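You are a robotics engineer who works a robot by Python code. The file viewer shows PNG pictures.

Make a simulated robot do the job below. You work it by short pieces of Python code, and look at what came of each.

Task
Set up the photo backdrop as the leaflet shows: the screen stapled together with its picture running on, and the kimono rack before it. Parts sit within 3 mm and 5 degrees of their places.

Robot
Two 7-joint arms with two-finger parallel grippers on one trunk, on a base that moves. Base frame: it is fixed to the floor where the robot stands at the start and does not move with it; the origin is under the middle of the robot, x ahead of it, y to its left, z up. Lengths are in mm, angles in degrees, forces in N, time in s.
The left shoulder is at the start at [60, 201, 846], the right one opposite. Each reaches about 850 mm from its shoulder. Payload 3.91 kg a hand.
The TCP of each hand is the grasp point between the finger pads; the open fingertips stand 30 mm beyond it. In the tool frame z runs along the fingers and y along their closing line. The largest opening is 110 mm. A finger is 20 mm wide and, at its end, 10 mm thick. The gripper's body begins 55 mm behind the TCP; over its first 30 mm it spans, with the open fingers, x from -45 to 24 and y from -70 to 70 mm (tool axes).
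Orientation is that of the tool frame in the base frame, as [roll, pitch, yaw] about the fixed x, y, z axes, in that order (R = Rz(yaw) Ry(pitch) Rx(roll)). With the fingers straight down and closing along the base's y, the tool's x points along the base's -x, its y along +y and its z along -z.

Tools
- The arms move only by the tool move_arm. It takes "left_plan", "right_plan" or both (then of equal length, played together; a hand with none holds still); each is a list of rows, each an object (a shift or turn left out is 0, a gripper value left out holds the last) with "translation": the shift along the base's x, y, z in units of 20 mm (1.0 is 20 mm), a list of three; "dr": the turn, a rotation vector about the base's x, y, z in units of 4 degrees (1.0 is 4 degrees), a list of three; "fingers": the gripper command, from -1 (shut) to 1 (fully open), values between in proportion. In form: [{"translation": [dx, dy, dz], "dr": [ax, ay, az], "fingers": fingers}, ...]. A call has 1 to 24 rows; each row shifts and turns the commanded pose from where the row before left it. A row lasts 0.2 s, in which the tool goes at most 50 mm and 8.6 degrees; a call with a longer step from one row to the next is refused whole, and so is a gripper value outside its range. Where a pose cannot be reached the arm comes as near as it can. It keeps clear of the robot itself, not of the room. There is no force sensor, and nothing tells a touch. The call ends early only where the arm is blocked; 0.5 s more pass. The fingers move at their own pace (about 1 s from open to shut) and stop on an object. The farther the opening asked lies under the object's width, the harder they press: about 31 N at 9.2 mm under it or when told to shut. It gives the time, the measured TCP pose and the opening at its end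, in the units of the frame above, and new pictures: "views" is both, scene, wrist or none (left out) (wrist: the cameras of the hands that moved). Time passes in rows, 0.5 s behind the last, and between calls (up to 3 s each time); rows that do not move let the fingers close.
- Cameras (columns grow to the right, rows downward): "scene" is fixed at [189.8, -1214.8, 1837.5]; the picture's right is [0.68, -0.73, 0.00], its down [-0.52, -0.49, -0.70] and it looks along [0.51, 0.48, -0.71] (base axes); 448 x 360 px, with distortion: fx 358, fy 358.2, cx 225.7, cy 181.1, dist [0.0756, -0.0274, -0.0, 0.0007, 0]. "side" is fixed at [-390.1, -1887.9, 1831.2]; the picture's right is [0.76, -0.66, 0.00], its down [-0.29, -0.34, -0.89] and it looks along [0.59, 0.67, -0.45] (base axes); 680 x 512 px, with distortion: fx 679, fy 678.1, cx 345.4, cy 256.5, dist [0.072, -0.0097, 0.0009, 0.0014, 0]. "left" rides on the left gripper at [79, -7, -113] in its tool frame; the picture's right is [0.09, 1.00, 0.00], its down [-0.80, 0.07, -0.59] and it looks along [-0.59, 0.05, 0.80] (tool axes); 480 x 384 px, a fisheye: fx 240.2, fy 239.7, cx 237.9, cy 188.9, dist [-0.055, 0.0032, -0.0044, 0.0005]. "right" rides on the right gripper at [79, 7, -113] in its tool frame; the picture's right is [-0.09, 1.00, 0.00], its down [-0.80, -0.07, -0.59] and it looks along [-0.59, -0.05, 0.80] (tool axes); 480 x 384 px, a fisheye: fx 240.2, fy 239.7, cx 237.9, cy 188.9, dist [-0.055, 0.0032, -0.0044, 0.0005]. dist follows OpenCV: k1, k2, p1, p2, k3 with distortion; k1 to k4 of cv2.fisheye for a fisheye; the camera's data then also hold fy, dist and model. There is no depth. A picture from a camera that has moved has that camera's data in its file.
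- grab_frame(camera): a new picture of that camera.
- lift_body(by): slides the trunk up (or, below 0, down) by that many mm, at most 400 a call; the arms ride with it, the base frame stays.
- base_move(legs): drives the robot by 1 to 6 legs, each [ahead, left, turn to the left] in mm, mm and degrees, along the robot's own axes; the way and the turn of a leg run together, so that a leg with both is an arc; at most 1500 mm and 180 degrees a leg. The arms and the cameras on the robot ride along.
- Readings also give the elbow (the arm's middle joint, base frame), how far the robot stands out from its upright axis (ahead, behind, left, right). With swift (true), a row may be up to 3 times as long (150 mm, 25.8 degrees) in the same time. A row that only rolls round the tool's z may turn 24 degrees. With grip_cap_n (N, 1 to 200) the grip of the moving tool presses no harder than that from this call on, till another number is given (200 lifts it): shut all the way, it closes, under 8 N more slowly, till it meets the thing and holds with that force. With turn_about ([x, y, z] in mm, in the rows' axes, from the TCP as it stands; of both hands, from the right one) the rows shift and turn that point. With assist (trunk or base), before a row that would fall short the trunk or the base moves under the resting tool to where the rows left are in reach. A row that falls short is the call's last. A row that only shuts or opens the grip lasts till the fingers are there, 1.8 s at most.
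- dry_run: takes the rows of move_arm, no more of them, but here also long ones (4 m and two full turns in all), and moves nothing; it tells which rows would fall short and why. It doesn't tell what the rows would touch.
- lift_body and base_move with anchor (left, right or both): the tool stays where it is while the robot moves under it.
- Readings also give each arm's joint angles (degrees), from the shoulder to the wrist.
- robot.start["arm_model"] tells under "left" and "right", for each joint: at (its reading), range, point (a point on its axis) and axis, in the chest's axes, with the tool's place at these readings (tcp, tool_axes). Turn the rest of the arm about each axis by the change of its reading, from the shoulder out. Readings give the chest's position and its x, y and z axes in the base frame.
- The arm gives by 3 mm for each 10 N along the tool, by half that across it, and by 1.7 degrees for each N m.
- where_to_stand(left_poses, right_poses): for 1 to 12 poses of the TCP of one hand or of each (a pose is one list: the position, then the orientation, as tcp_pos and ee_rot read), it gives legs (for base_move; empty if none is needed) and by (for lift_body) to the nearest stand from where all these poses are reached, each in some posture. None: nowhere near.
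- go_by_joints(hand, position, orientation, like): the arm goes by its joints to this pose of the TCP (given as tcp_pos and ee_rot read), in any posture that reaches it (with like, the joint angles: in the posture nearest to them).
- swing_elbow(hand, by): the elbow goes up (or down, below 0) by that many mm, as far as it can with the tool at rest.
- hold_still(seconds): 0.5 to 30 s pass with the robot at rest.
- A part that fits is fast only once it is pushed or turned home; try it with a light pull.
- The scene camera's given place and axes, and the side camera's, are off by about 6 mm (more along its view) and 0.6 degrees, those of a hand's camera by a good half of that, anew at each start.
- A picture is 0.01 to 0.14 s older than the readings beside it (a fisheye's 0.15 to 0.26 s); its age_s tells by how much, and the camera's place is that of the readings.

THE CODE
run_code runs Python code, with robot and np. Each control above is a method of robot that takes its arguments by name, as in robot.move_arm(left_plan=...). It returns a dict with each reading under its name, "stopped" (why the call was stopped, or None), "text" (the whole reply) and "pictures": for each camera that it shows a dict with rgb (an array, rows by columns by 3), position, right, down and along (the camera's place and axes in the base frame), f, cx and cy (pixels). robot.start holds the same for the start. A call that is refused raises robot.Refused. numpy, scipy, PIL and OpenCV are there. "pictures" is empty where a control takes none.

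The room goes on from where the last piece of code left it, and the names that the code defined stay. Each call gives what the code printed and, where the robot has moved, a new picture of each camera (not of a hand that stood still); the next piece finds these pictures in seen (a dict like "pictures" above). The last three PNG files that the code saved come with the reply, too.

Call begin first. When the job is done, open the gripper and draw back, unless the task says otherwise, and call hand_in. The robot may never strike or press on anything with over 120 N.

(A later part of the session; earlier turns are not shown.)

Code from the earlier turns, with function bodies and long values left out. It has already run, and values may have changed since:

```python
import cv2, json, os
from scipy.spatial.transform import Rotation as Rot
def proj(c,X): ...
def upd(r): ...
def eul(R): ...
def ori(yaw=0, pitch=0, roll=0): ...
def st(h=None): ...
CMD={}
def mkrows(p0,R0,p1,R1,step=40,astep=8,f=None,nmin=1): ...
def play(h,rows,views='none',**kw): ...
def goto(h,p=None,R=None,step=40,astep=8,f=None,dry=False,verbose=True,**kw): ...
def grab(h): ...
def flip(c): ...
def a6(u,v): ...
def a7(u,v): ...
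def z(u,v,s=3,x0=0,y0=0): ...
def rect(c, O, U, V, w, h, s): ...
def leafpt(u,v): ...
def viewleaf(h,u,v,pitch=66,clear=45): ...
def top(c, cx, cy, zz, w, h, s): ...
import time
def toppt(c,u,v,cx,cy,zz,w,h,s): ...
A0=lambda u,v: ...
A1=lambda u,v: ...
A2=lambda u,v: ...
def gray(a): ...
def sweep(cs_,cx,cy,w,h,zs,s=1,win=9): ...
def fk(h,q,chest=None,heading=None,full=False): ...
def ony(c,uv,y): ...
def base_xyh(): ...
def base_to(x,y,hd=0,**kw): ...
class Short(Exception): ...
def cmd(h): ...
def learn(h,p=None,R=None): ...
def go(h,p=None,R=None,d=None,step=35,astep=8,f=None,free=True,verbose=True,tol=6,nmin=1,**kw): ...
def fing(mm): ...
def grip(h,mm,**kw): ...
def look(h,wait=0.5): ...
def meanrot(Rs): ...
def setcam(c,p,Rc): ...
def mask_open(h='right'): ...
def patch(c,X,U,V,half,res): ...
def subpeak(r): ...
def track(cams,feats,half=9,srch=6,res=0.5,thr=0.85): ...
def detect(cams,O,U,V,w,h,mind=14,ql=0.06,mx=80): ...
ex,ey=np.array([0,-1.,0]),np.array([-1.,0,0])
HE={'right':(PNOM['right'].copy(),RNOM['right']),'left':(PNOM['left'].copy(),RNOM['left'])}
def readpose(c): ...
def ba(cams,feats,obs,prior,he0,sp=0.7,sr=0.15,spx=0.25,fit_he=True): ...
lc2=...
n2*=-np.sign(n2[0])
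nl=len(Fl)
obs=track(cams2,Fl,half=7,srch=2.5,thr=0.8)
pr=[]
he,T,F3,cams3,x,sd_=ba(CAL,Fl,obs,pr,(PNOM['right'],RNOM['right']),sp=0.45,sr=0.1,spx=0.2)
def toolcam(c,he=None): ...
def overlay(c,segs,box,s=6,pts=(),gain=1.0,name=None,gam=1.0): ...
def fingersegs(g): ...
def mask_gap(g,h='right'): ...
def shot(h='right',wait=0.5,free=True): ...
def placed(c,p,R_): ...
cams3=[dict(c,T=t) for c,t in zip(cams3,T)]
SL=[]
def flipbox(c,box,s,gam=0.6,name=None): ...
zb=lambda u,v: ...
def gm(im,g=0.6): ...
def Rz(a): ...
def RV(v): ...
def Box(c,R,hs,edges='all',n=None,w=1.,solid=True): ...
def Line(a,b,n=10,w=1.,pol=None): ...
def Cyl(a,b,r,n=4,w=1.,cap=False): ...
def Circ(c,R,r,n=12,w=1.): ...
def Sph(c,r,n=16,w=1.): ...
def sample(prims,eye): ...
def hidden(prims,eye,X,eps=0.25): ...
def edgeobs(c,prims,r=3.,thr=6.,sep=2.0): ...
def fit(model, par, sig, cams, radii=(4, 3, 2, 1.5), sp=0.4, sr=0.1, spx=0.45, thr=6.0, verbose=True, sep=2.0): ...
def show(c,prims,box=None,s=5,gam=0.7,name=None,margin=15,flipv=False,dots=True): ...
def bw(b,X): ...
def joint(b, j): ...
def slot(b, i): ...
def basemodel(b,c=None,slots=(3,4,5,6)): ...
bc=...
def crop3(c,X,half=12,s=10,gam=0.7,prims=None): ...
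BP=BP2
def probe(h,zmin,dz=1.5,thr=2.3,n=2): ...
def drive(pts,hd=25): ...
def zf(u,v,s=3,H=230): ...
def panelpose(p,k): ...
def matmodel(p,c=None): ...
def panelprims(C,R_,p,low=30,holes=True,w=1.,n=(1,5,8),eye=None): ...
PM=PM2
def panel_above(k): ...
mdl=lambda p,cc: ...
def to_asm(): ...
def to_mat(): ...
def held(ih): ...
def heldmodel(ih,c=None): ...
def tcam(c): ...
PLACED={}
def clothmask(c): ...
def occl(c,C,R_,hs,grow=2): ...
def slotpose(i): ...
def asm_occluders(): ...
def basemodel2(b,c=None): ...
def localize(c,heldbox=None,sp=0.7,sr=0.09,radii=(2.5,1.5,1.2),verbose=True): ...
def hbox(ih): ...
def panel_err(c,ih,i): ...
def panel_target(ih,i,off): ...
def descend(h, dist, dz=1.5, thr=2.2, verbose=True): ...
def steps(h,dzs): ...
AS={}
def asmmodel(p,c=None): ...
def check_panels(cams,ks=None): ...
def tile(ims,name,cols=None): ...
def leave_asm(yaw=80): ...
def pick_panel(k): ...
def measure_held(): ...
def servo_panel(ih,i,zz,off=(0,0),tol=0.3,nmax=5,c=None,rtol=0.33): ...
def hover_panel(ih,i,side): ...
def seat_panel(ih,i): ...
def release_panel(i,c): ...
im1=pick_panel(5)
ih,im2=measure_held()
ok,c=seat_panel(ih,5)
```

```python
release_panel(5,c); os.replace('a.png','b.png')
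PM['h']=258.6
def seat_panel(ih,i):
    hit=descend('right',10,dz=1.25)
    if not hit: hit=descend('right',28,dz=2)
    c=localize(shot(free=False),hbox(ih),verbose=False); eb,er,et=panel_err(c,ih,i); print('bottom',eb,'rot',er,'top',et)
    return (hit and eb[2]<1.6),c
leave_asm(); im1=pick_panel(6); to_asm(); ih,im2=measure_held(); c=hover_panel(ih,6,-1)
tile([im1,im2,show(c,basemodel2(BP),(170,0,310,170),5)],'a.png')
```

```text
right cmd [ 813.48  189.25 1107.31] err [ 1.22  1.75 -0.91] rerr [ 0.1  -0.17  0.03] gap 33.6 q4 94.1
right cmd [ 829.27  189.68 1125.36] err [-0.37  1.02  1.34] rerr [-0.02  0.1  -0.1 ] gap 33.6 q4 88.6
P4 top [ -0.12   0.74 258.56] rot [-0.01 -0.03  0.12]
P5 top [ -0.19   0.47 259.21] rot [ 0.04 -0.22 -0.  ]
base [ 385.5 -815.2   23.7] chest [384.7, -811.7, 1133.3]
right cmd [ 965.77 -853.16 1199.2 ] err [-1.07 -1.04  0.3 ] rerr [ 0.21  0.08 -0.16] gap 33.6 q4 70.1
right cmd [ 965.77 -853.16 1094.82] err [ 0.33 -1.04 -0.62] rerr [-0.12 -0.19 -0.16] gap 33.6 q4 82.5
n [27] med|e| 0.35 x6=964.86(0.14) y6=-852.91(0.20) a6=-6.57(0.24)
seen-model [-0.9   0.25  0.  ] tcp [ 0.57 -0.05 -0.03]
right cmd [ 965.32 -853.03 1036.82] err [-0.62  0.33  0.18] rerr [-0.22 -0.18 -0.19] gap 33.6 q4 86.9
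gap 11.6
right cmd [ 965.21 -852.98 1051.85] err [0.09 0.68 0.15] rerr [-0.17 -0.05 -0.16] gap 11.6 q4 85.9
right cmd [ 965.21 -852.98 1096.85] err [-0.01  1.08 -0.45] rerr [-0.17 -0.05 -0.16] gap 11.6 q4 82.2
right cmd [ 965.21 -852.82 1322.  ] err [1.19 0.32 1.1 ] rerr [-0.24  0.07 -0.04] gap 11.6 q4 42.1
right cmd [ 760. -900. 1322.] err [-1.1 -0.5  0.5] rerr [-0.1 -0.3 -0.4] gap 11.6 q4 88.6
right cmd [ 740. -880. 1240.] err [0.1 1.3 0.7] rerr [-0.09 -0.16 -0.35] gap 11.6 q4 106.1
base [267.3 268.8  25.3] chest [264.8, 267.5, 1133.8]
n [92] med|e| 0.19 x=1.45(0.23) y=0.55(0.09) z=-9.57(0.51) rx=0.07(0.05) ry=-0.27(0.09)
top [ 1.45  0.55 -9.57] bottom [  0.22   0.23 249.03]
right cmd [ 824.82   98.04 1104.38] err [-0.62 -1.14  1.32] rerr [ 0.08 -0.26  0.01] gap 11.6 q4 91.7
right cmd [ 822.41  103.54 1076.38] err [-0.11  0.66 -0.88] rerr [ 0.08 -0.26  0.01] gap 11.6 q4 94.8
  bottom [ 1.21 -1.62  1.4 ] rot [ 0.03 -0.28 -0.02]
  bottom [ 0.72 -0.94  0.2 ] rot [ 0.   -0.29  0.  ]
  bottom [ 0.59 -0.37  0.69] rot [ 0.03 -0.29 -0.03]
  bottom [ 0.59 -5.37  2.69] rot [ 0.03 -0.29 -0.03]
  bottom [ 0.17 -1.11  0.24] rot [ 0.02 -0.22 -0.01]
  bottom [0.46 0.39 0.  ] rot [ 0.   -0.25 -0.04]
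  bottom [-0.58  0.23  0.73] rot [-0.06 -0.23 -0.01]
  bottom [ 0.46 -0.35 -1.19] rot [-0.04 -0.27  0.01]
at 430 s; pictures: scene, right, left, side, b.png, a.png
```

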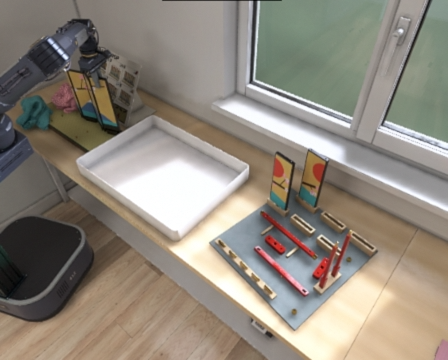

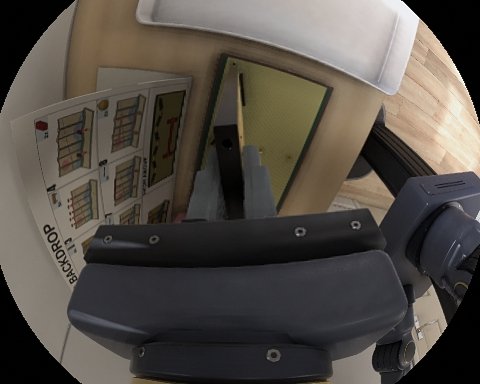

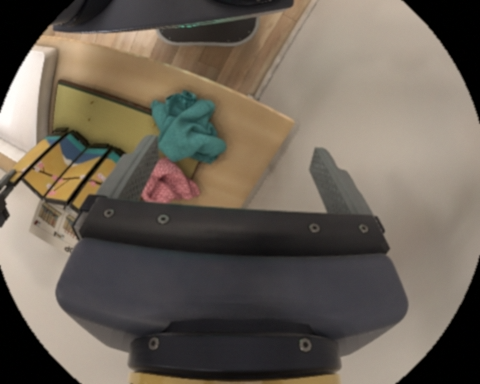

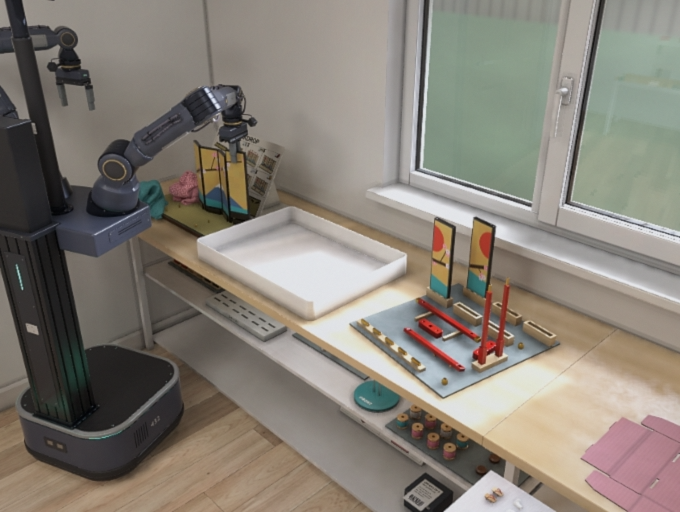

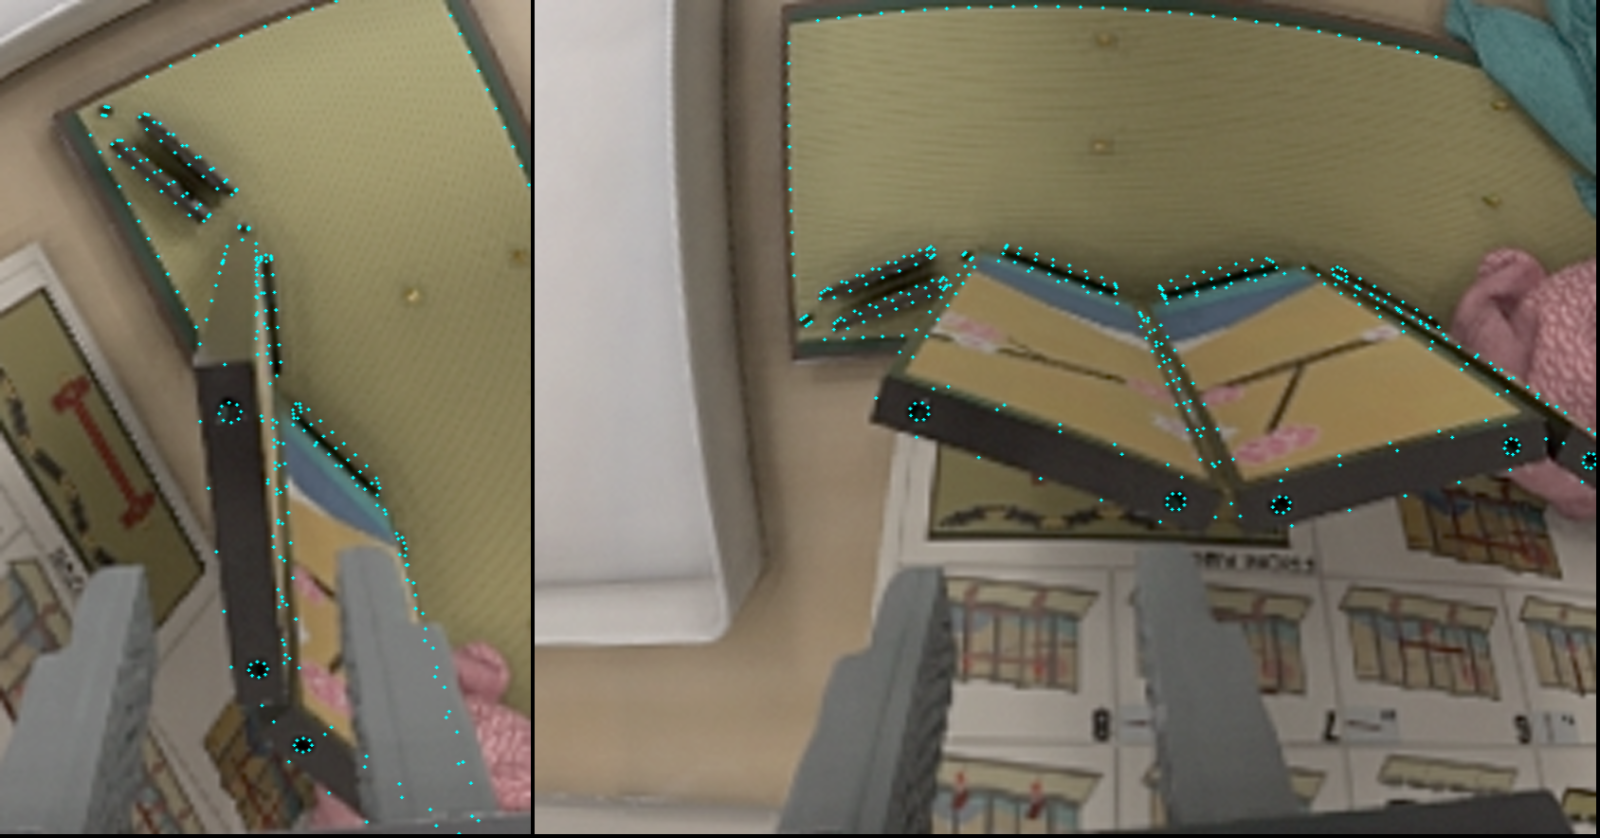

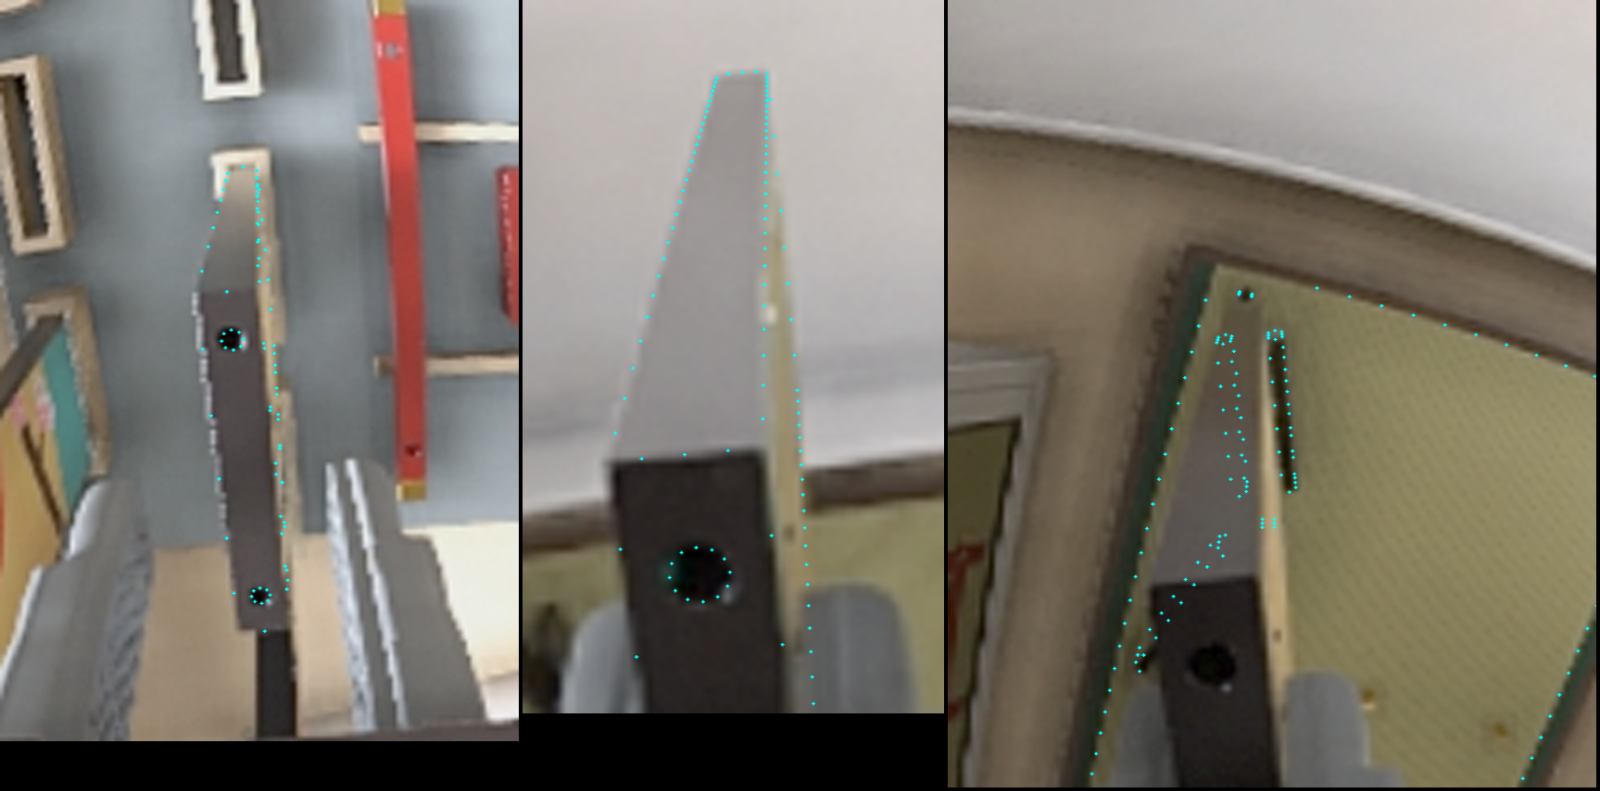

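```python
ok,c=seat_panel(ih,6)
if ok: release_panel(6,c)
st()
```

```text
free 1069.7/1069.8 1068.5/1068.5 1067.2/1067.9 1066.0/1067.3 1064.7/1065.8 1063.5/1064.0 1062.2/1064.0 1061.0/1062.1
contact 1059.0/1059.5 1057.0/1058.9 1055.0/1055.4 1053.0/1055.0 1051.0/1051.8 1049.0/1050.1 1047.0/1048.9 1045.0/1045.6 1043.0/1044.1 1041.0/1044.0
bottom [-0.   -0.15  0.06] rot [ 0.12 -0.09 -0.05] top [ -0.41  -0.69 258.66]
right cmd [ 817.8   109.01 1108.74] err [0.8  1.69 0.86] rerr [0.13 0.14 0.  ] gap 33.6 q4 92.3
right cmd [ 834.28  109.37 1125.36] err [ 0.22 -0.37  0.94] rerr [ 0.01  0.51 -0.2 ] gap 33.6 q4 86.4
P5 top [ -0.37  -0.4  259.5 ] rot [ 0.04 -0.61  0.69]
P6 top [ -0.47  -0.   258.91] rot [-0.04 -0.09  0.1 ]
left pos [ 453.8  524.  1239.2] rot [180.0, -0.1, -155.0] gap 109.7 q [-26.0, -6.8, 7.8, 107.9, -15.7, 90.3, 35.0] elb [147.1, 579.4, 1443.3]
right pos [ 834.7  109.3 1126.3] rot [179.8, -0.5, -170.0] gap 33.6 q [-120.0, -29.7, -113.5, 86.3, -47.0, 85.2, 24.9] elb [580.4, -67.7, 1359.4]
base [267.3, 268.6, 25.3] chest [265.6, 267.2, 1134.4] out [498.0, 287.0, 407.0, 513.0] t 447.1
at 447 s; pictures: scene, right, side, a.png
```

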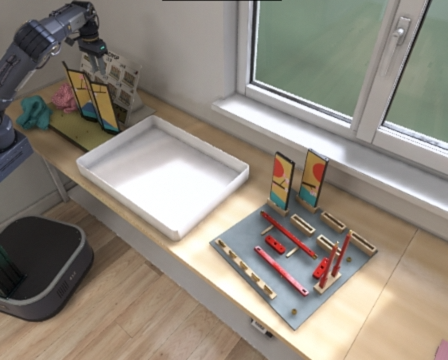

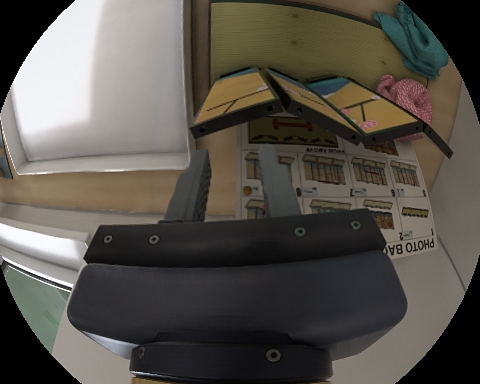

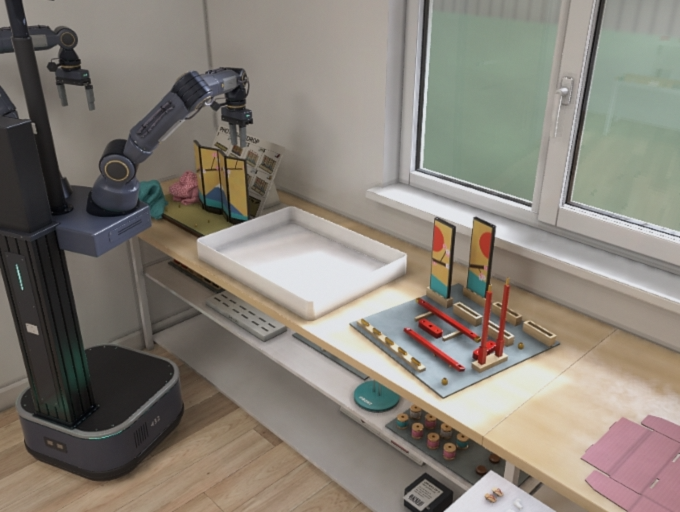

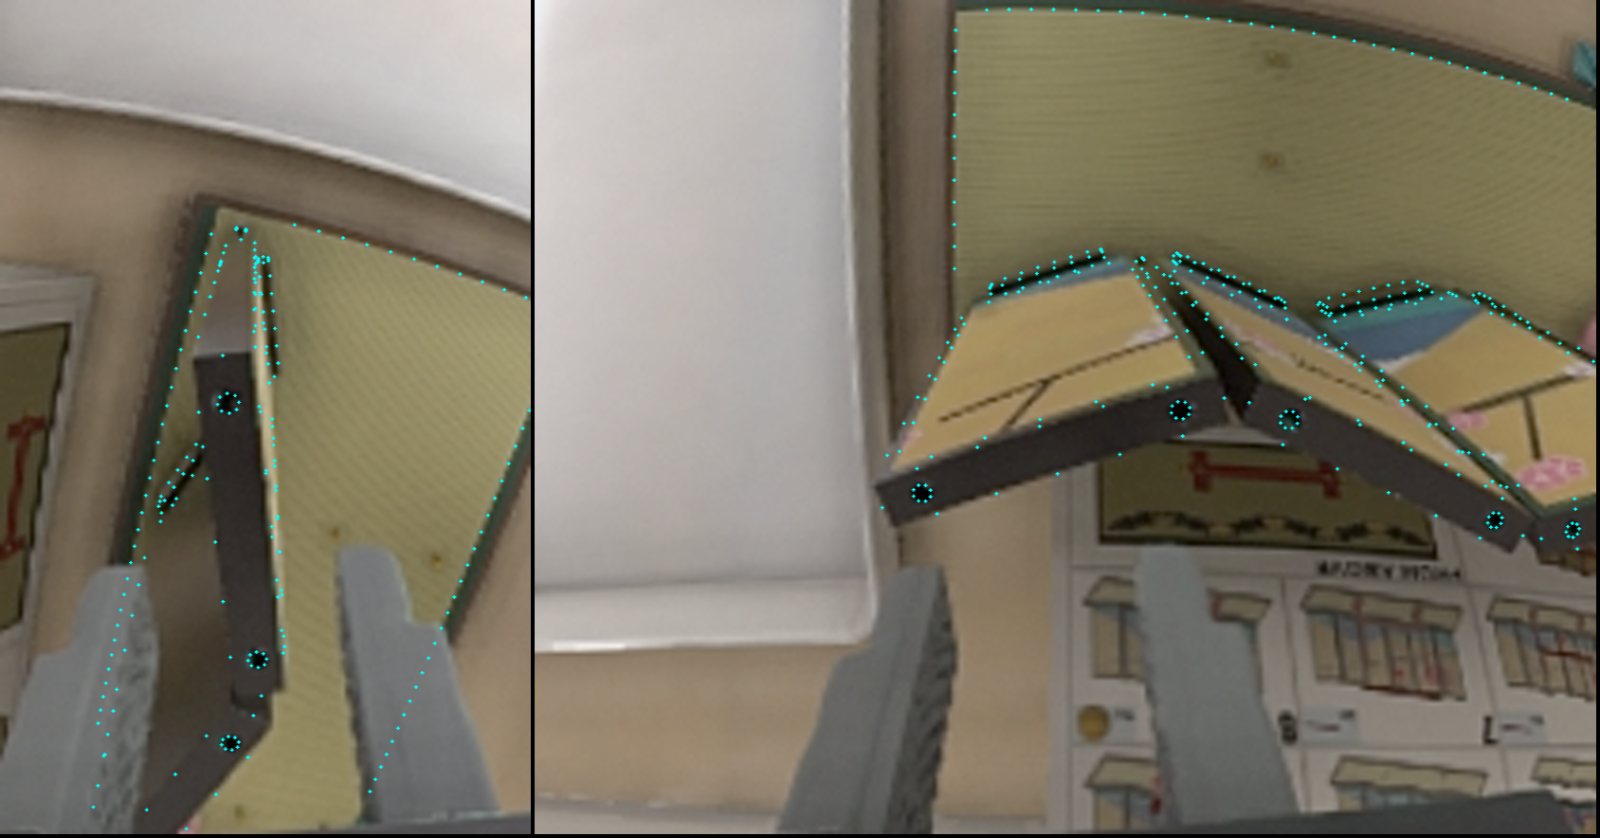

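```python
AS['p5']=0.
LMAP=[]
ids={o[1] for o in obs}
for k in ids:
    if k>=nl: continue
    X,U,V=F3[k]
    if abs((X-lc2)@n2)>0.8: continue
    best=None
    for o in obs:
        if o[1]==k:
            g,ok_,s_=patch(cams3[o[0]],X,U,V,7,0.5)
            if ok_ and np.linalg.norm(proj(cams3[o[0]],X)[0]-o[2])<0.25 and (best is None or s_[1]>best[0]): best=(s_[1],cv2.GaussianBlur(g,(0,0),1.2))
    if best: LMAP.append((X,U,V,best[1]))
print(len(LMAP))
def pointobs(c,prims,srch=3):
    out=[]; Xs=np.array([m[0] for m in LMAP]); hid=np.zeros(len(Xs),bool)
    for o in [(0,0,0),(0,14,0),(0,-14,0),(7,0,12),(-7,0,-12)]: hid|=hidden(prims,c['position'],Xs+o)
    for (X,U,V,T_),hd in zip(LMAP,hid):
        if hd or (X-c['position'])@c['along']<0: continue
        g,ok_,s_=patch(c,X,U,V,7+srch,0.5)
        if not ok_ or s_[1]<0.35: continue
        s2=subpeak(cv2.matchTemplate(cv2.GaussianBlur(g,(0,0),0.8),T_,cv2.TM_CCOEFF_NORMED))
        if s2 is None or s2[1]<0.85: continue
        out.append((X,proj(c,X+s2[0][0]*.5*U+s2[0][1]*.5*V)[0]))
    return out
def localize(c,heldbox=None,sp=0.7,sr=0.09,radii=(2.5,1.5,1.2),verbose=True,use=(1,1),model=None):
    c=dict(c); c['mask']=c['mask']*clothmask(c); c['g']=gray(c['rgb']); c['f32']=(255*(c['rgb']/255.)**0.8).astype(np.float32)
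    if heldbox is not None: c['mask']=c['mask']*occl(toolcam(c),*heldbox)
    prims=model or basemodel2(BP); x=np.zeros(6); pw=np.array([1/sp]*3+[1/sr]*3)
    cam=lambda x:placed(c,c['T'][0]+x[:3],Rot.from_rotvec(x[3:],degrees=True)*c['T'][1])
    for r in radii:
        cc=cam(x); idx,q,nn,w=edgeobs(cc,prims,r,4.) if use[0] else ([],)*4; po=pointobs(cc,prims) if use[1] else []
        Xe=sample(prims,cc['position'])[0][idx] if len(idx) else None
        def res(x):
            k=cam(x); a=((proj(k,Xe)-q)*nn).sum(1) if len(idx) else np.zeros(0)
            b=(proj(k,[p[0] for p in po])-np.array([p[1] for p in po])).ravel() if po else np.zeros(0)
            return np.r_[a,b]
        w0=np.r_[w if len(idx) else [],np.full(2*len(po),1.0)]
        r0=res(x); J=np.stack([(res(x+0.01*np.eye(6)[j])-r0)/0.01 for j in range(6)],1); d=np.zeros(6)
        for it in range(10):
            e=r0+J@d; ww=w0/(1+(e/max(0.4,r/3*(1 if it<3 else .6)))**2)/0.45**2
            A=J.T@(J*ww[:,None])+np.diag(pw**2); d=-np.linalg.solve(A,J.T@(ww*r0)+pw**2*x)
        x=x+d
    out=cam(x); out['cov']=np.linalg.inv(A)
    if verbose: print('  edges',len(idx),'pts',len(po),'med %.2f'%np.median(np.abs(r0+J@d)),'corr',x)
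    return out
go('right',[834,109,1200],verbose=False); go('right',[640,40,1320],ori(25))
r=upd(robot.go_by_joints(hand='right',position=[660,60,1320],orientation=list(eul(ori(25))),like=[21.4,-14.6,12.1,96.1,-16.7,94.5,-11.4])); CMD.clear(); st('right')
for i in (2,1):
    p,R=panel_target(ih,i,[0,0,75]); go('right',[720,300,1200],R,verbose=False); go('right',p+[0,0,30],R); go('right',p,R); c=shot()
    for use in [(1,0),(0,1),(1,1)]:
        cl=localize(c,hbox(ih),use=use); print(use,panel_err(cl,ih,i)[0])
    show(cl,basemodel2(BP),(40,0,440,220),3,name='ab'[i-1]+'.png')
    go('right',d=[0,0,60],verbose=False)
st('right')
```

```text
12
right cmd [ 640.   40. 1320.] err [-3.5  0.1  0.8] rerr [-0.04  0.09 -0.3 ] gap 33.6 q4 89.8
right pos [ 660.6   60.2 1319.7] rot [179.8, 0.0, -154.8] gap 33.6 q [21.0, -15.5, 12.2, 87.6, -17.0, 103.7, -13.9] elb [362.0, 0.6, 1451.4]
base [267.3, 268.6, 25.3] chest [266.7, 266.4, 1132.6] out [332.0, 287.0, 408.0, 411.0] t 456.2
right cmd [ 799.18  432.13 1149.38] err [-1.48  2.77 -0.98] rerr [ 0.03  0.37 -0.29] gap 33.6 q4 62.8
right cmd [ 799.18  432.13 1119.38] err [1.62 0.37 0.22] rerr [ 0.03  0.37 -0.29] gap 33.6 q4 66.6
  edges 39 pts 0 med 0.08 corr [ 0.14 -0.74  0.02 -0.07 -0.01  0.  ]
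(1, 0) [-0.11 -0.59 74.75]
numpy/_core/fromnumeric.py:3860: RuntimeWarning: Mean of empty slice.
  return _methods._mean(a, axis=axis, dtype=dtype,
numpy/_core/_methods.py:144: RuntimeWarning: invalid value encountered in scalar divide
  ret = ret.dtype.type(ret / rcount)
  edges 0 pts 0 med nan corr [0. 0. 0. 0. 0. 0.]
(0, 1) [ 0.12  0.43 74.72]
  edges 39 pts 0 med 0.08 corr [ 0.14 -0.74  0.02 -0.07 -0.01  0.  ]
(1, 1) [-0.11 -0.59 74.75]
right cmd [ 795.15  512.13 1149.38] err [ 0.85 -0.53 -1.38] rerr [-0.27 -0.1  -0.04] gap 33.6 q4 44.3
right cmd [ 795.15  512.13 1119.38] err [ 1.15  0.07 -0.18] rerr [-0.17 -0.13 -0.04] gap 33.6 q4 48.4
  edges 9 pts 0 med 0.42 corr [-1.24  0.46 -0.23  0.05  0.12 -0.05]
(1, 0) [-0.2   0.83 74.98]
  edges 0 pts 0 med nan corr [0. 0. 0. 0. 0. 0.]
(0, 1) [ 1.66  0.68 75.21]
  edges 9 pts 0 med 0.42 corr [-1.24  0.46 -0.23  0.05  0.12 -0.05]
(1, 1) [-0.2   0.83 74.98]
right pos [ 797.1  511.2 1180. ] rot [-179.9, -0.4, -106.4] gap 33.6 q [-21.3, 56.7, 19.3, 37.9, -33.1, 98.2, -16.4] elb [627.9, 251.6, 1342.5]
base [267.3, 268.6, 25.3] chest [266.6, 267.6, 1133.0] out [645.0, 287.0, 409.0, 292.0] t 469.3
at 469 s; pictures: scene, right, side, b.png, a.png
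```

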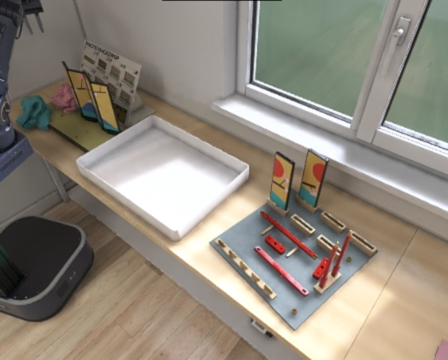

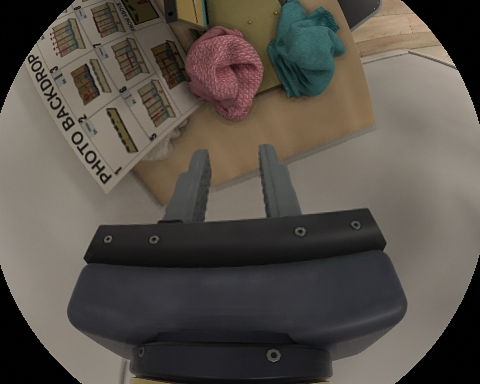

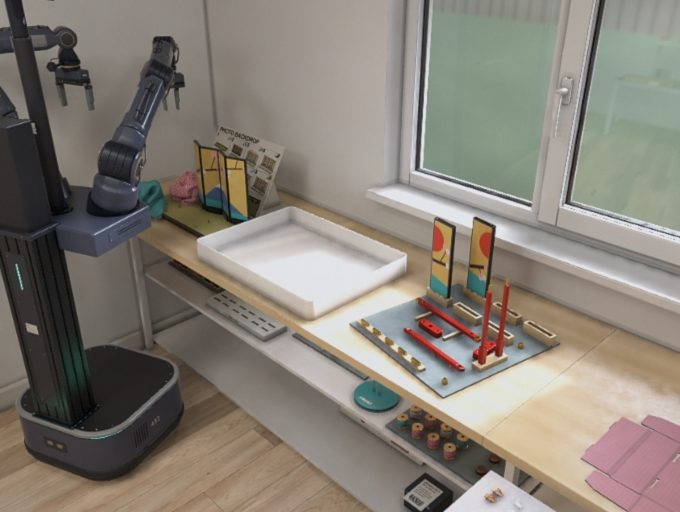

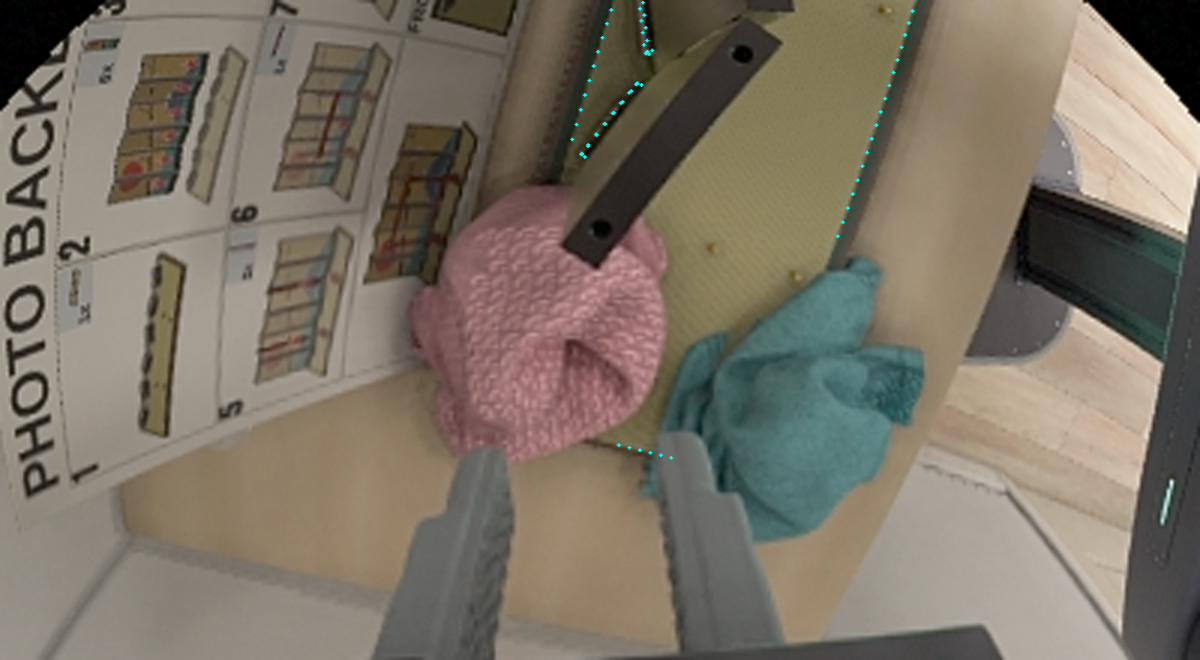

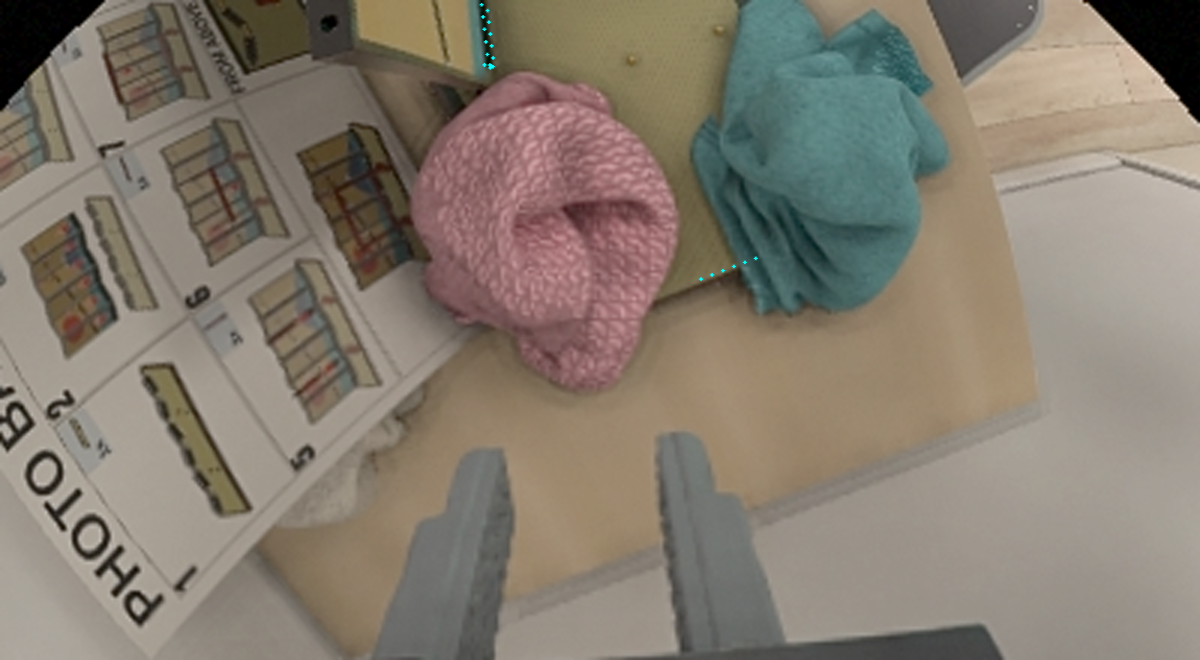

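```python
MV=[]
for p,a in [([795,512,1112],73.5),([770,470,1112],73.5),([799,432,1112],113.5),([760,450,1130],100),([790,470,1112],40),([800,440,1112],3),([740,420,1112],3),([760,500,1112],60)]:
    go('right',p,ori(a),verbose=False); MV.append(shot())
go('right',[720,300,1200],ori(60),verbose=False)
pts=np.array([F3[k][0] for k in ids if k<nl])
for _ in range(4):
    lc2=pts.mean(0); n2=np.linalg.svd(pts-lc2)[2][2]; dd=(pts-lc2)@n2; pts=pts[np.abs(dd)<2.5*dd.std()]
n2*=-np.sign(n2[0]); lu2=np.cross([0,0,1],n2); lu2/=np.linalg.norm(lu2); lv2=np.cross(lu2,n2); print(lc2,n2,dd.std())
def withocc(c):
    c=dict(c); m=c['mask'].copy()
    for p in asm_occluders(): m=m*occl(c,p['c'],p['R'],p['hs'],1)
    c['mask']=m; return c
MVo=[withocc(c) for c in MV]
allc=[dict(c) for c in bc[:16]]+MVo
O=lc2+lu2*((leafpt(600,560)-lc2)@lu2)+lv2*((leafpt(600,560)-lc2)@lv2)
FL=detect([allc[i] for i in (16,17,18,21,14,12,3)],O,lu2,lv2,400,290,mind=10,ql=0.03,mx=120)
FL=[f for f in FL if not (f[0][1]>430 and f[0][2]<835)]; nL=len(FL)
H,q,col=sweep([MV[0],MV[1],MV[4],MV[7]],810,495,180,150,np.arange(790,915,1.5),s=1,win=9)
hsv=cv2.cvtColor(col,cv2.COLOR_RGB2HSV); pk=((hsv[...,0]>165)|(hsv[...,0]<5))&(hsv[...,1]>50)
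for i in range(6,150,7):
    for j in range(6,180,7):
        if pk[i-4:i+5,j-4:j+5].all() and q[i,j]>0.6 and np.ptp(H[i-3:i+4,j-3:j+4])<7: FL.append((np.array([810+75-i-.5,495+90-j-.5,H[i,j]]),ex,ey))
for sy in(-1,1):
    for sx in (1,-1): FL.append((bw(BP,[-100+sx*28,sy*100,3]),ex,ey))
print(nL,len(FL))
OB=track(allc,FL,half=7,srch=2.5,thr=0.82); print(len(OB),np.bincount([o[0] for o in OB]),'pink obs',np.bincount([o[0] for o in OB if o[1]>=nL]))
```

```text
[947.03 329.54 898.  ] [-0.87 -0.06  0.5 ] 0.11562490505991337
223 325
2277 [ 87  67  56  54  44  30  53 119  16  52 104  45  87 124 145  90 181 209 114 157 141  78  44 180] pink obs [57 56  1 13 16  0 38 54  5  1  0  0 10  1  4  0 33 44 12 32 35 35 26 35]
at 485 s; pictures: scene, right, side
```

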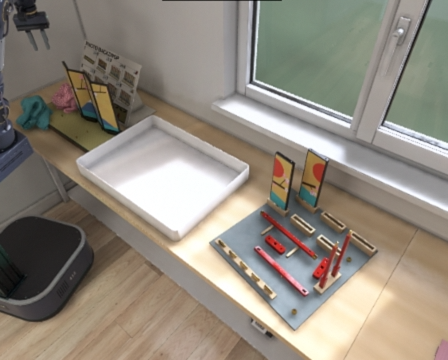

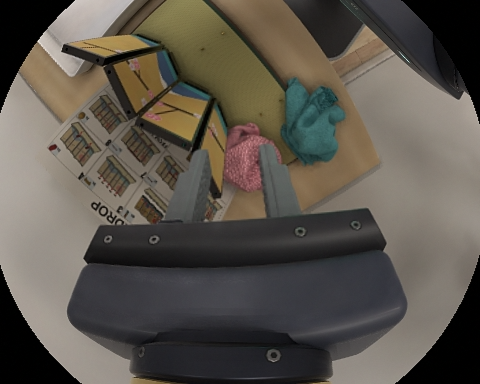

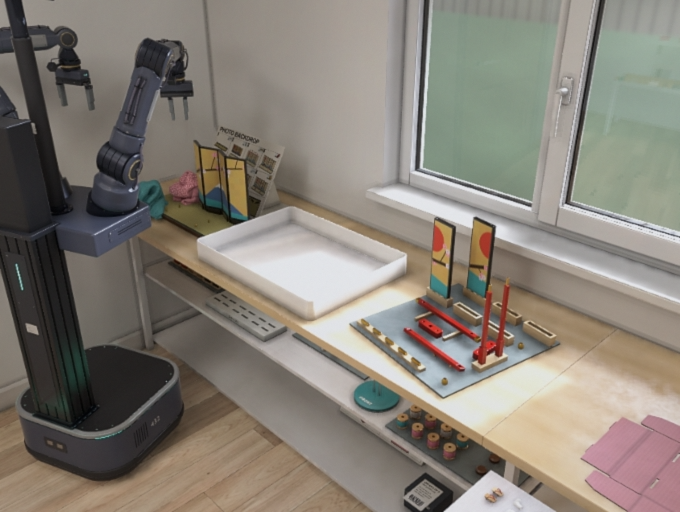

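```python
def jointba(cams,prior,feats,obs,bp,bkeys,occ,iters=5):
    N=len(cams); ids=sorted({o[1] for o in obs}); ix={k:i for i,k in enumerate(ids)}; M=len(ids); K=len(bkeys)
    oi=np.array([o[0] for o in obs]); ok=np.array([ix[o[1]] for o in obs]); uv=np.array([o[2] for o in obs])
    X=np.array([feats[k][0] for k in ids]); X0=X.copy(); bp=dict(bp); h=np.zeros(6)
    dx=np.array([np.r_[c['T'][0]-p[0],(c['T'][1]*p[1].inv()).as_rotvec(degrees=True)] for c,p in zip(cams,prior)]); he0=HE['right']
    def cam(i,d,h):
        p=prior[i][0]+d[:3]; R=Rot.from_rotvec(d[3:],degrees=True)*prior[i][1]
        c=setcam(cams[i],p+R.apply(he0[0]+h[:3]),R*he0[1]*Rot.from_rotvec(h[3:],degrees=True)); c['T']=(p,R); return c
    nx=6+K+6*N+3*M; E=np.eye(6)*0.01
    for c in cams: c['f32']=(255*(c['rgb']/255.)**0.8).astype(np.float32); c['emask']=c['mask']*clothmask(c)
    for it in range(iters):
        A=np.zeros((nx,nx)); g=np.zeros(nx); errs=[]
        for i in range(N):
            c=cam(i,dx[i],h); mdl=lambda b:basemodel(b)+(occ if i>=NOLD else [])
            idx,q,nn,w=edgeobs(dict(c,mask=c['emask']),mdl(bp),1.5,5.); m=np.where(oi==i)[0]
            def res(cc,b,XX):
                a=((proj(cc,sample(mdl(b),cc['position'])[0][idx])-q)*nn).sum(1) if len(idx) else np.zeros(0)
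                return np.r_[a,(proj(cc,XX[ok[m]])-uv[m]).ravel() if len(m) else []]
            r0=res(c,bp,X); ne=len(idx); J=np.zeros((len(r0),nx))
            for j in range(6):
                J[:,j]=(res(cam(i,dx[i],h+E[j]),bp,X)-r0)/.01; J[:,6+K+6*i+j]=(res(cam(i,dx[i]+E[j],h),bp,X)-r0)/.01
            for j,k in enumerate(bkeys): J[:,6+j]=(res(c,dict(bp,**{k:bp[k]+.01}),X)-r0)/.01
            for j in range(3):
                d=(res(c,bp,X+E[j,:3])-r0)/.01; J[np.arange(ne,len(r0)),6+K+6*N+3*np.repeat(ok[m],2)+j]=d[ne:]
            nr=np.r_[np.abs(r0[:ne]),np.repeat(np.linalg.norm(r0[ne:].reshape(-1,2),axis=1),2)]
            ww=np.r_[w/0.45**2 if ne else [],np.full(2*len(m),1/0.3**2)]/(1+(nr/(1.5 if it==0 else 0.4))**2); errs.append(nr[ne:])
            A+=J.T@(J*ww[:,None]); g+=J.T@(ww*r0)
        pw=np.r_[[1/1.]*3,[1/.2]*3,[1/(0.35 if k=='z' else 5) for k in bkeys],np.tile([1/.45]*3+[1/.09]*3,N),np.full(3*M,1/5)]
        x0=np.r_[h,[bp[k]-796. if k=='z' else 0 for k in bkeys],dx.ravel(),(X-X0).ravel()]
        A+=np.diag(pw**2); d=-np.linalg.solve(A,g+pw**2*x0)
        h=h+d[:6]; dx=dx+d[6+K:6+K+6*N].reshape(N,6); X=X+d[6+K+6*N:].reshape(M,3)
        for j,k in enumerate(bkeys): bp[k]+=d[6+j]
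    sd_=np.sqrt(np.diag(np.linalg.inv(A)))
    print('pt med',np.median(np.concatenate(errs)),'he',h,sd_[:6]); print(' '.join('%s=%.2f(%.2f)'%(k,bp[k],sd_[6+j]) for j,k in enumerate(bkeys)),dx.std(0))
    f2=list(feats)
    for k in ids: f2[k]=(X[ix[k]],)+tuple(feats[k][1:])
    return (he0[0]+h[:3],he0[1]*Rot.from_rotvec(h[3:],degrees=True)),bp,f2,[cam(i,dx[i],h) for i in range(N)]
allc2=[dict(c) for c in bc]+MVo; NOLD=len(bc)
prior=pr[:16]+[c['T'] for c in SL]+[c['T'] for c in MV]
OB=track(allc2,FL,half=7,srch=2.5,thr=0.82)
t0=time.time(); he2,BP3,FL2,ac=jointba(allc2,prior,FL,OB,BP,['x','y','z','yaw','L','ang','sl','gap','wt','wh','xb','xf','ye'],asm_occluders()); print(time.time()-t0)
for i in range(1,7): print(i,slot(BP3,i),slot(BP,i)[0]-slot(BP3,i)[0])
```

```text
pt med 0.05526867238053253 he [ 0.06  0.07 -0.84  0.04 -0.04 -0.02] [0.15 0.15 0.27 0.03 0.04 0.04]
x=806.66(0.12) y=310.11(0.12) z=795.99(0.22) yaw=3.56(0.05) L=85.71(0.07) ang=20.02(0.04) sl=54.90(0.07) gap=12.59(0.05) wt=4.56(0.04) wh=23.76(0.11) xb=27.35(0.05) xf=-146.82(0.12) ye=249.29(0.23) [0.33 0.34 0.32 0.05 0.05 0.05]
29.52764916419983
1 (array([794.14, 511.03, 795.99]), np.float64(-16.459286826606643)) [ 0.1  -0.1  -0.63]
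2 (array([799.15, 430.66, 795.99]), np.float64(23.589234207059185)) [ 0.1  -0.04 -0.63]
3 (array([804.15, 350.3 , 795.99]), np.float64(-16.459286826606643)) [ 0.1   0.01 -0.63]
4 (array([809.16, 269.93, 795.99]), np.float64(23.589234207059185)) [ 0.11  0.07 -0.63]
5 (array([814.17, 189.56, 795.99]), np.float64(-16.459286826606643)) [ 0.11  0.12 -0.63]
6 (array([819.17, 109.19, 795.99]), np.float64(23.589234207059185)) [ 0.11  0.18 -0.63]
at 485 s; pictures: none, as the robot has not moved
```

```python
HE['right']=he2; BP=BP3
LMAP=[]
for k in sorted({o[1] for o in OB}):
    X,U,V=FL2[k]; tm=[]
    for o in OB:
        if o[1]==k and np.linalg.norm(proj(ac[o[0]],X)[0]-o[2])<0.15:
            g,ok_,s_=patch(ac[o[0]],X,U,V,7,0.5)
            if ok_: tm.append((ac[o[0]]['position'],cv2.GaussianBlur(g,(0,0),0.8)))
    if len(tm)>=3: LMAP.append((X,U,V,tm))
print(len(LMAP))
def pointobs(c,prims,srch=2.5):
    out=[]; Xs=np.array([m[0] for m in LMAP]); hid=np.zeros(len(Xs),bool)
    for o in [(0,0,0),(0,12,0),(0,-12,0),(7,0,9),(-7,0,-9)]: hid|=hidden(prims,c['position'],Xs+o)
    c2=dict(c,mask=c['mask0']); c2['g']=c['g']
    for (X,U,V,tm),hd in zip(LMAP,hid):
        if hd or (X-c['position'])@c['along']<0: continue
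        g,ok_,s_=patch(c2,X,U,V,7+srch,0.5)
        if not ok_ or s_[1]<0.35: continue
        T_=min(tm,key=lambda t:np.linalg.norm(t[0]-c['position']))[1]
        s2=subpeak(cv2.matchTemplate(cv2.GaussianBlur(g,(0,0),0.8),T_,cv2.TM_CCOEFF_NORMED))
        if s2 is None or s2[1]<0.85: continue
        out.append((X,proj(c,X+s2[0][0]*.5*U+s2[0][1]*.5*V)[0]))
    return out
_loc=localize
def localize(c,heldbox=None,**kw):
    c=dict(c); c['mask0']=c['mask']*(occl(toolcam(c),*heldbox) if heldbox is not None else 1)
    return _loc(c,heldbox,**kw)
for c in MV[:3]:
    cl=localize(placed(c,*c['T']),hbox(ih)); 
AS.clear()
leave_asm(); im1=pick_panel(2); to_asm(); st('right'); ih,im2=measure_held()
tile([im1,im2],'a.png')
```

```text
266
  edges 6 pts 168 med 0.01 corr [ 0.59 -0.57  0.51 -0.1  -0.08  0.04]
  edges 15 pts 171 med 0.01 corr [-0.15 -0.34 -0.61 -0.02  0.04  0.01]
  edges 39 pts 119 med 0.01 corr [ 0.03 -0.29  0.51 -0.07 -0.    0.09]
base [ 388.7 -785.    25.7] chest [387.8, -781.9, 1133.6]
right cmd [ 979.48 -734.18 1200.4 ] err [-0.28  0.88 -1.4 ] rerr [-0.  -0.   0.1] gap 33.6 q4 59.9
right cmd [ 979.48 -734.18 1094.71] err [ 1.02 -0.62  0.29] rerr [ 0.1  -0.01  0.1 ] gap 33.6 q4 73.6
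n [26] med|e| 0.29 x2=978.85(0.14) y2=-732.85(0.19) a2=-6.91(0.23)
seen-model [-0.63  1.33  0.  ] tcp [0.32 0.45 0.11]
right cmd [ 979.16 -733.52 1036.71] err [-1.66 -1.78 -0.71] rerr [ 0.1  -0.01  0.21] gap 33.6 q4 78.6
gap 11.8
right cmd [ 978.89 -733.81 1051.59] err [ 0.41 -0.99  0.21] rerr [-0.01  0.1   0.27] gap 11.8 q4 77.3
right cmd [ 978.89 -733.81 1096.59] err [-0.69 -0.69 -1.49] rerr [ 0.08 -0.01  0.27] gap 11.8 q4 74.0
right cmd [ 978.79 -733.91 1322.  ] err [ 0.51 -0.59  0.5 ] rerr [-0.02  0.1   0.23] gap 11.8 q4 27.9
right cmd [ 760. -900. 1322.] err [ 2.4  1.2 -1.9] rerr [ 0.   0.  -0.2] gap 11.8 q4 90.5
right cmd [ 740. -880. 1240.] err [-0.3 -2.9  2. ] rerr [ 0.    0.   -0.17] gap 11.8 q4 108.2
base [281.  245.3  25.6] chest [282.1, 250.4, 1134.9]
right pos [ 636.2  151.6 1242.4] rot [180.0, -0.1, -89.9] gap 11.8 q [-15.2, -14.8, 2.1, 108.1, -18.6, 92.6, -46.9] elb [407.2, -62.3, 1433.9]
base [281.0, 245.3, 25.6] chest [282.1, 250.4, 1134.9] out [337.0, 287.0, 408.0, 405.0] t 517.0
n [94] med|e| 0.21 x=-1.24(0.24) y=0.42(0.09) z=-10.23(0.50) rx=0.12(0.04) ry=0.14(0.10)
top [ -1.24   0.42 -10.23] bottom [ -0.63  -0.11 248.37]
at 520 s; pictures: scene, right, left, side, a.png
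```

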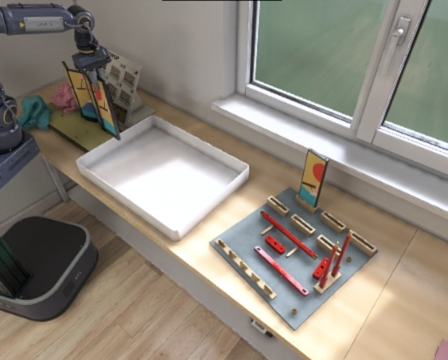

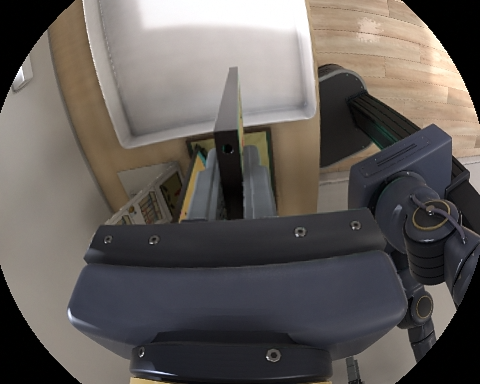

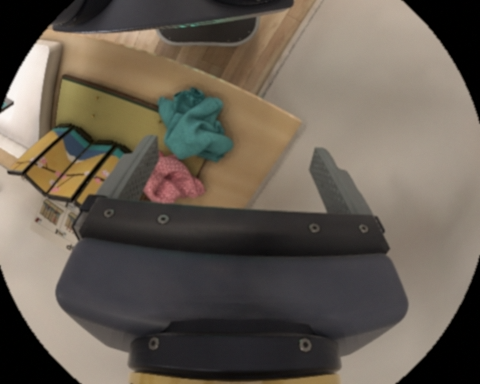

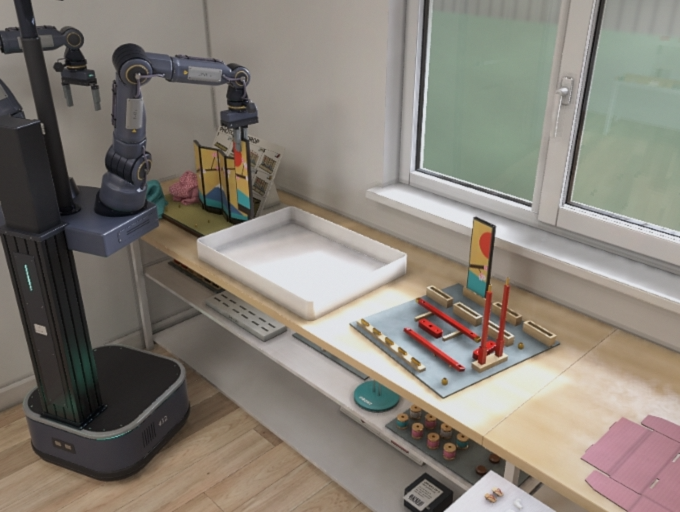

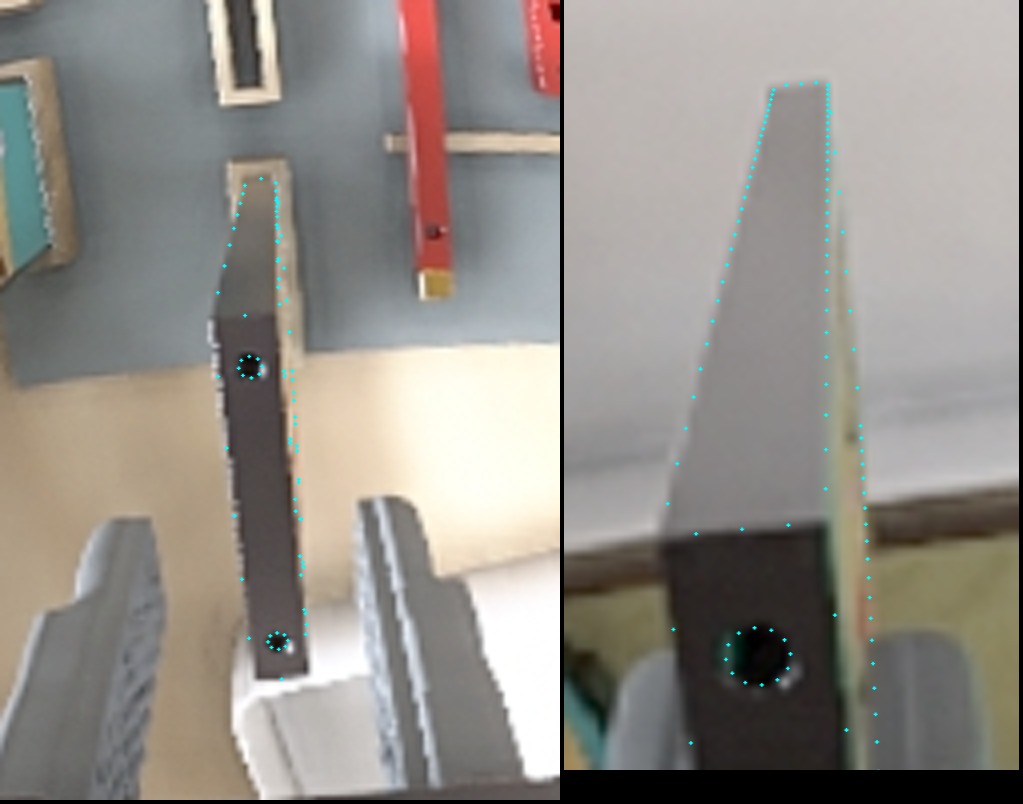

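```python
c=hover_panel(ih,2,1); localize(c,hbox(ih))
show(c,basemodel2(BP),(120,0,360,200),5,name='a.png')
```

```text
right cmd [ 794.4   442.54 1104.35] err [ 1.5  -0.24 -0.65] rerr [-0.01  0.19  0.11] gap 11.8 q4 68.8
right cmd [ 796.8   437.04 1076.35] err [ 1.   -0.74 -0.75] rerr [0.03 0.1  0.01] gap 11.8 q4 72.0
  bottom [0.25 2.73 1.29] rot [-0.02  0.16  0.11]
  bottom [0.12 0.68 0.39] rot [-0.01  0.16  0.12]
  bottom [0.12 5.68 2.39] rot [-0.01  0.16  0.12]
  bottom [-0.57  0.58  0.81] rot [-0.03  0.14  0.1 ]
  bottom [ 0.02 -0.12 -0.22] rot [-0.05  0.13  0.07]
  edges 35 pts 110 med 0.05 corr [ 0.05 -0.01  0.01 -0.01  0.01  0.01]
at 531 s; pictures: scene, right, side, a.png
```

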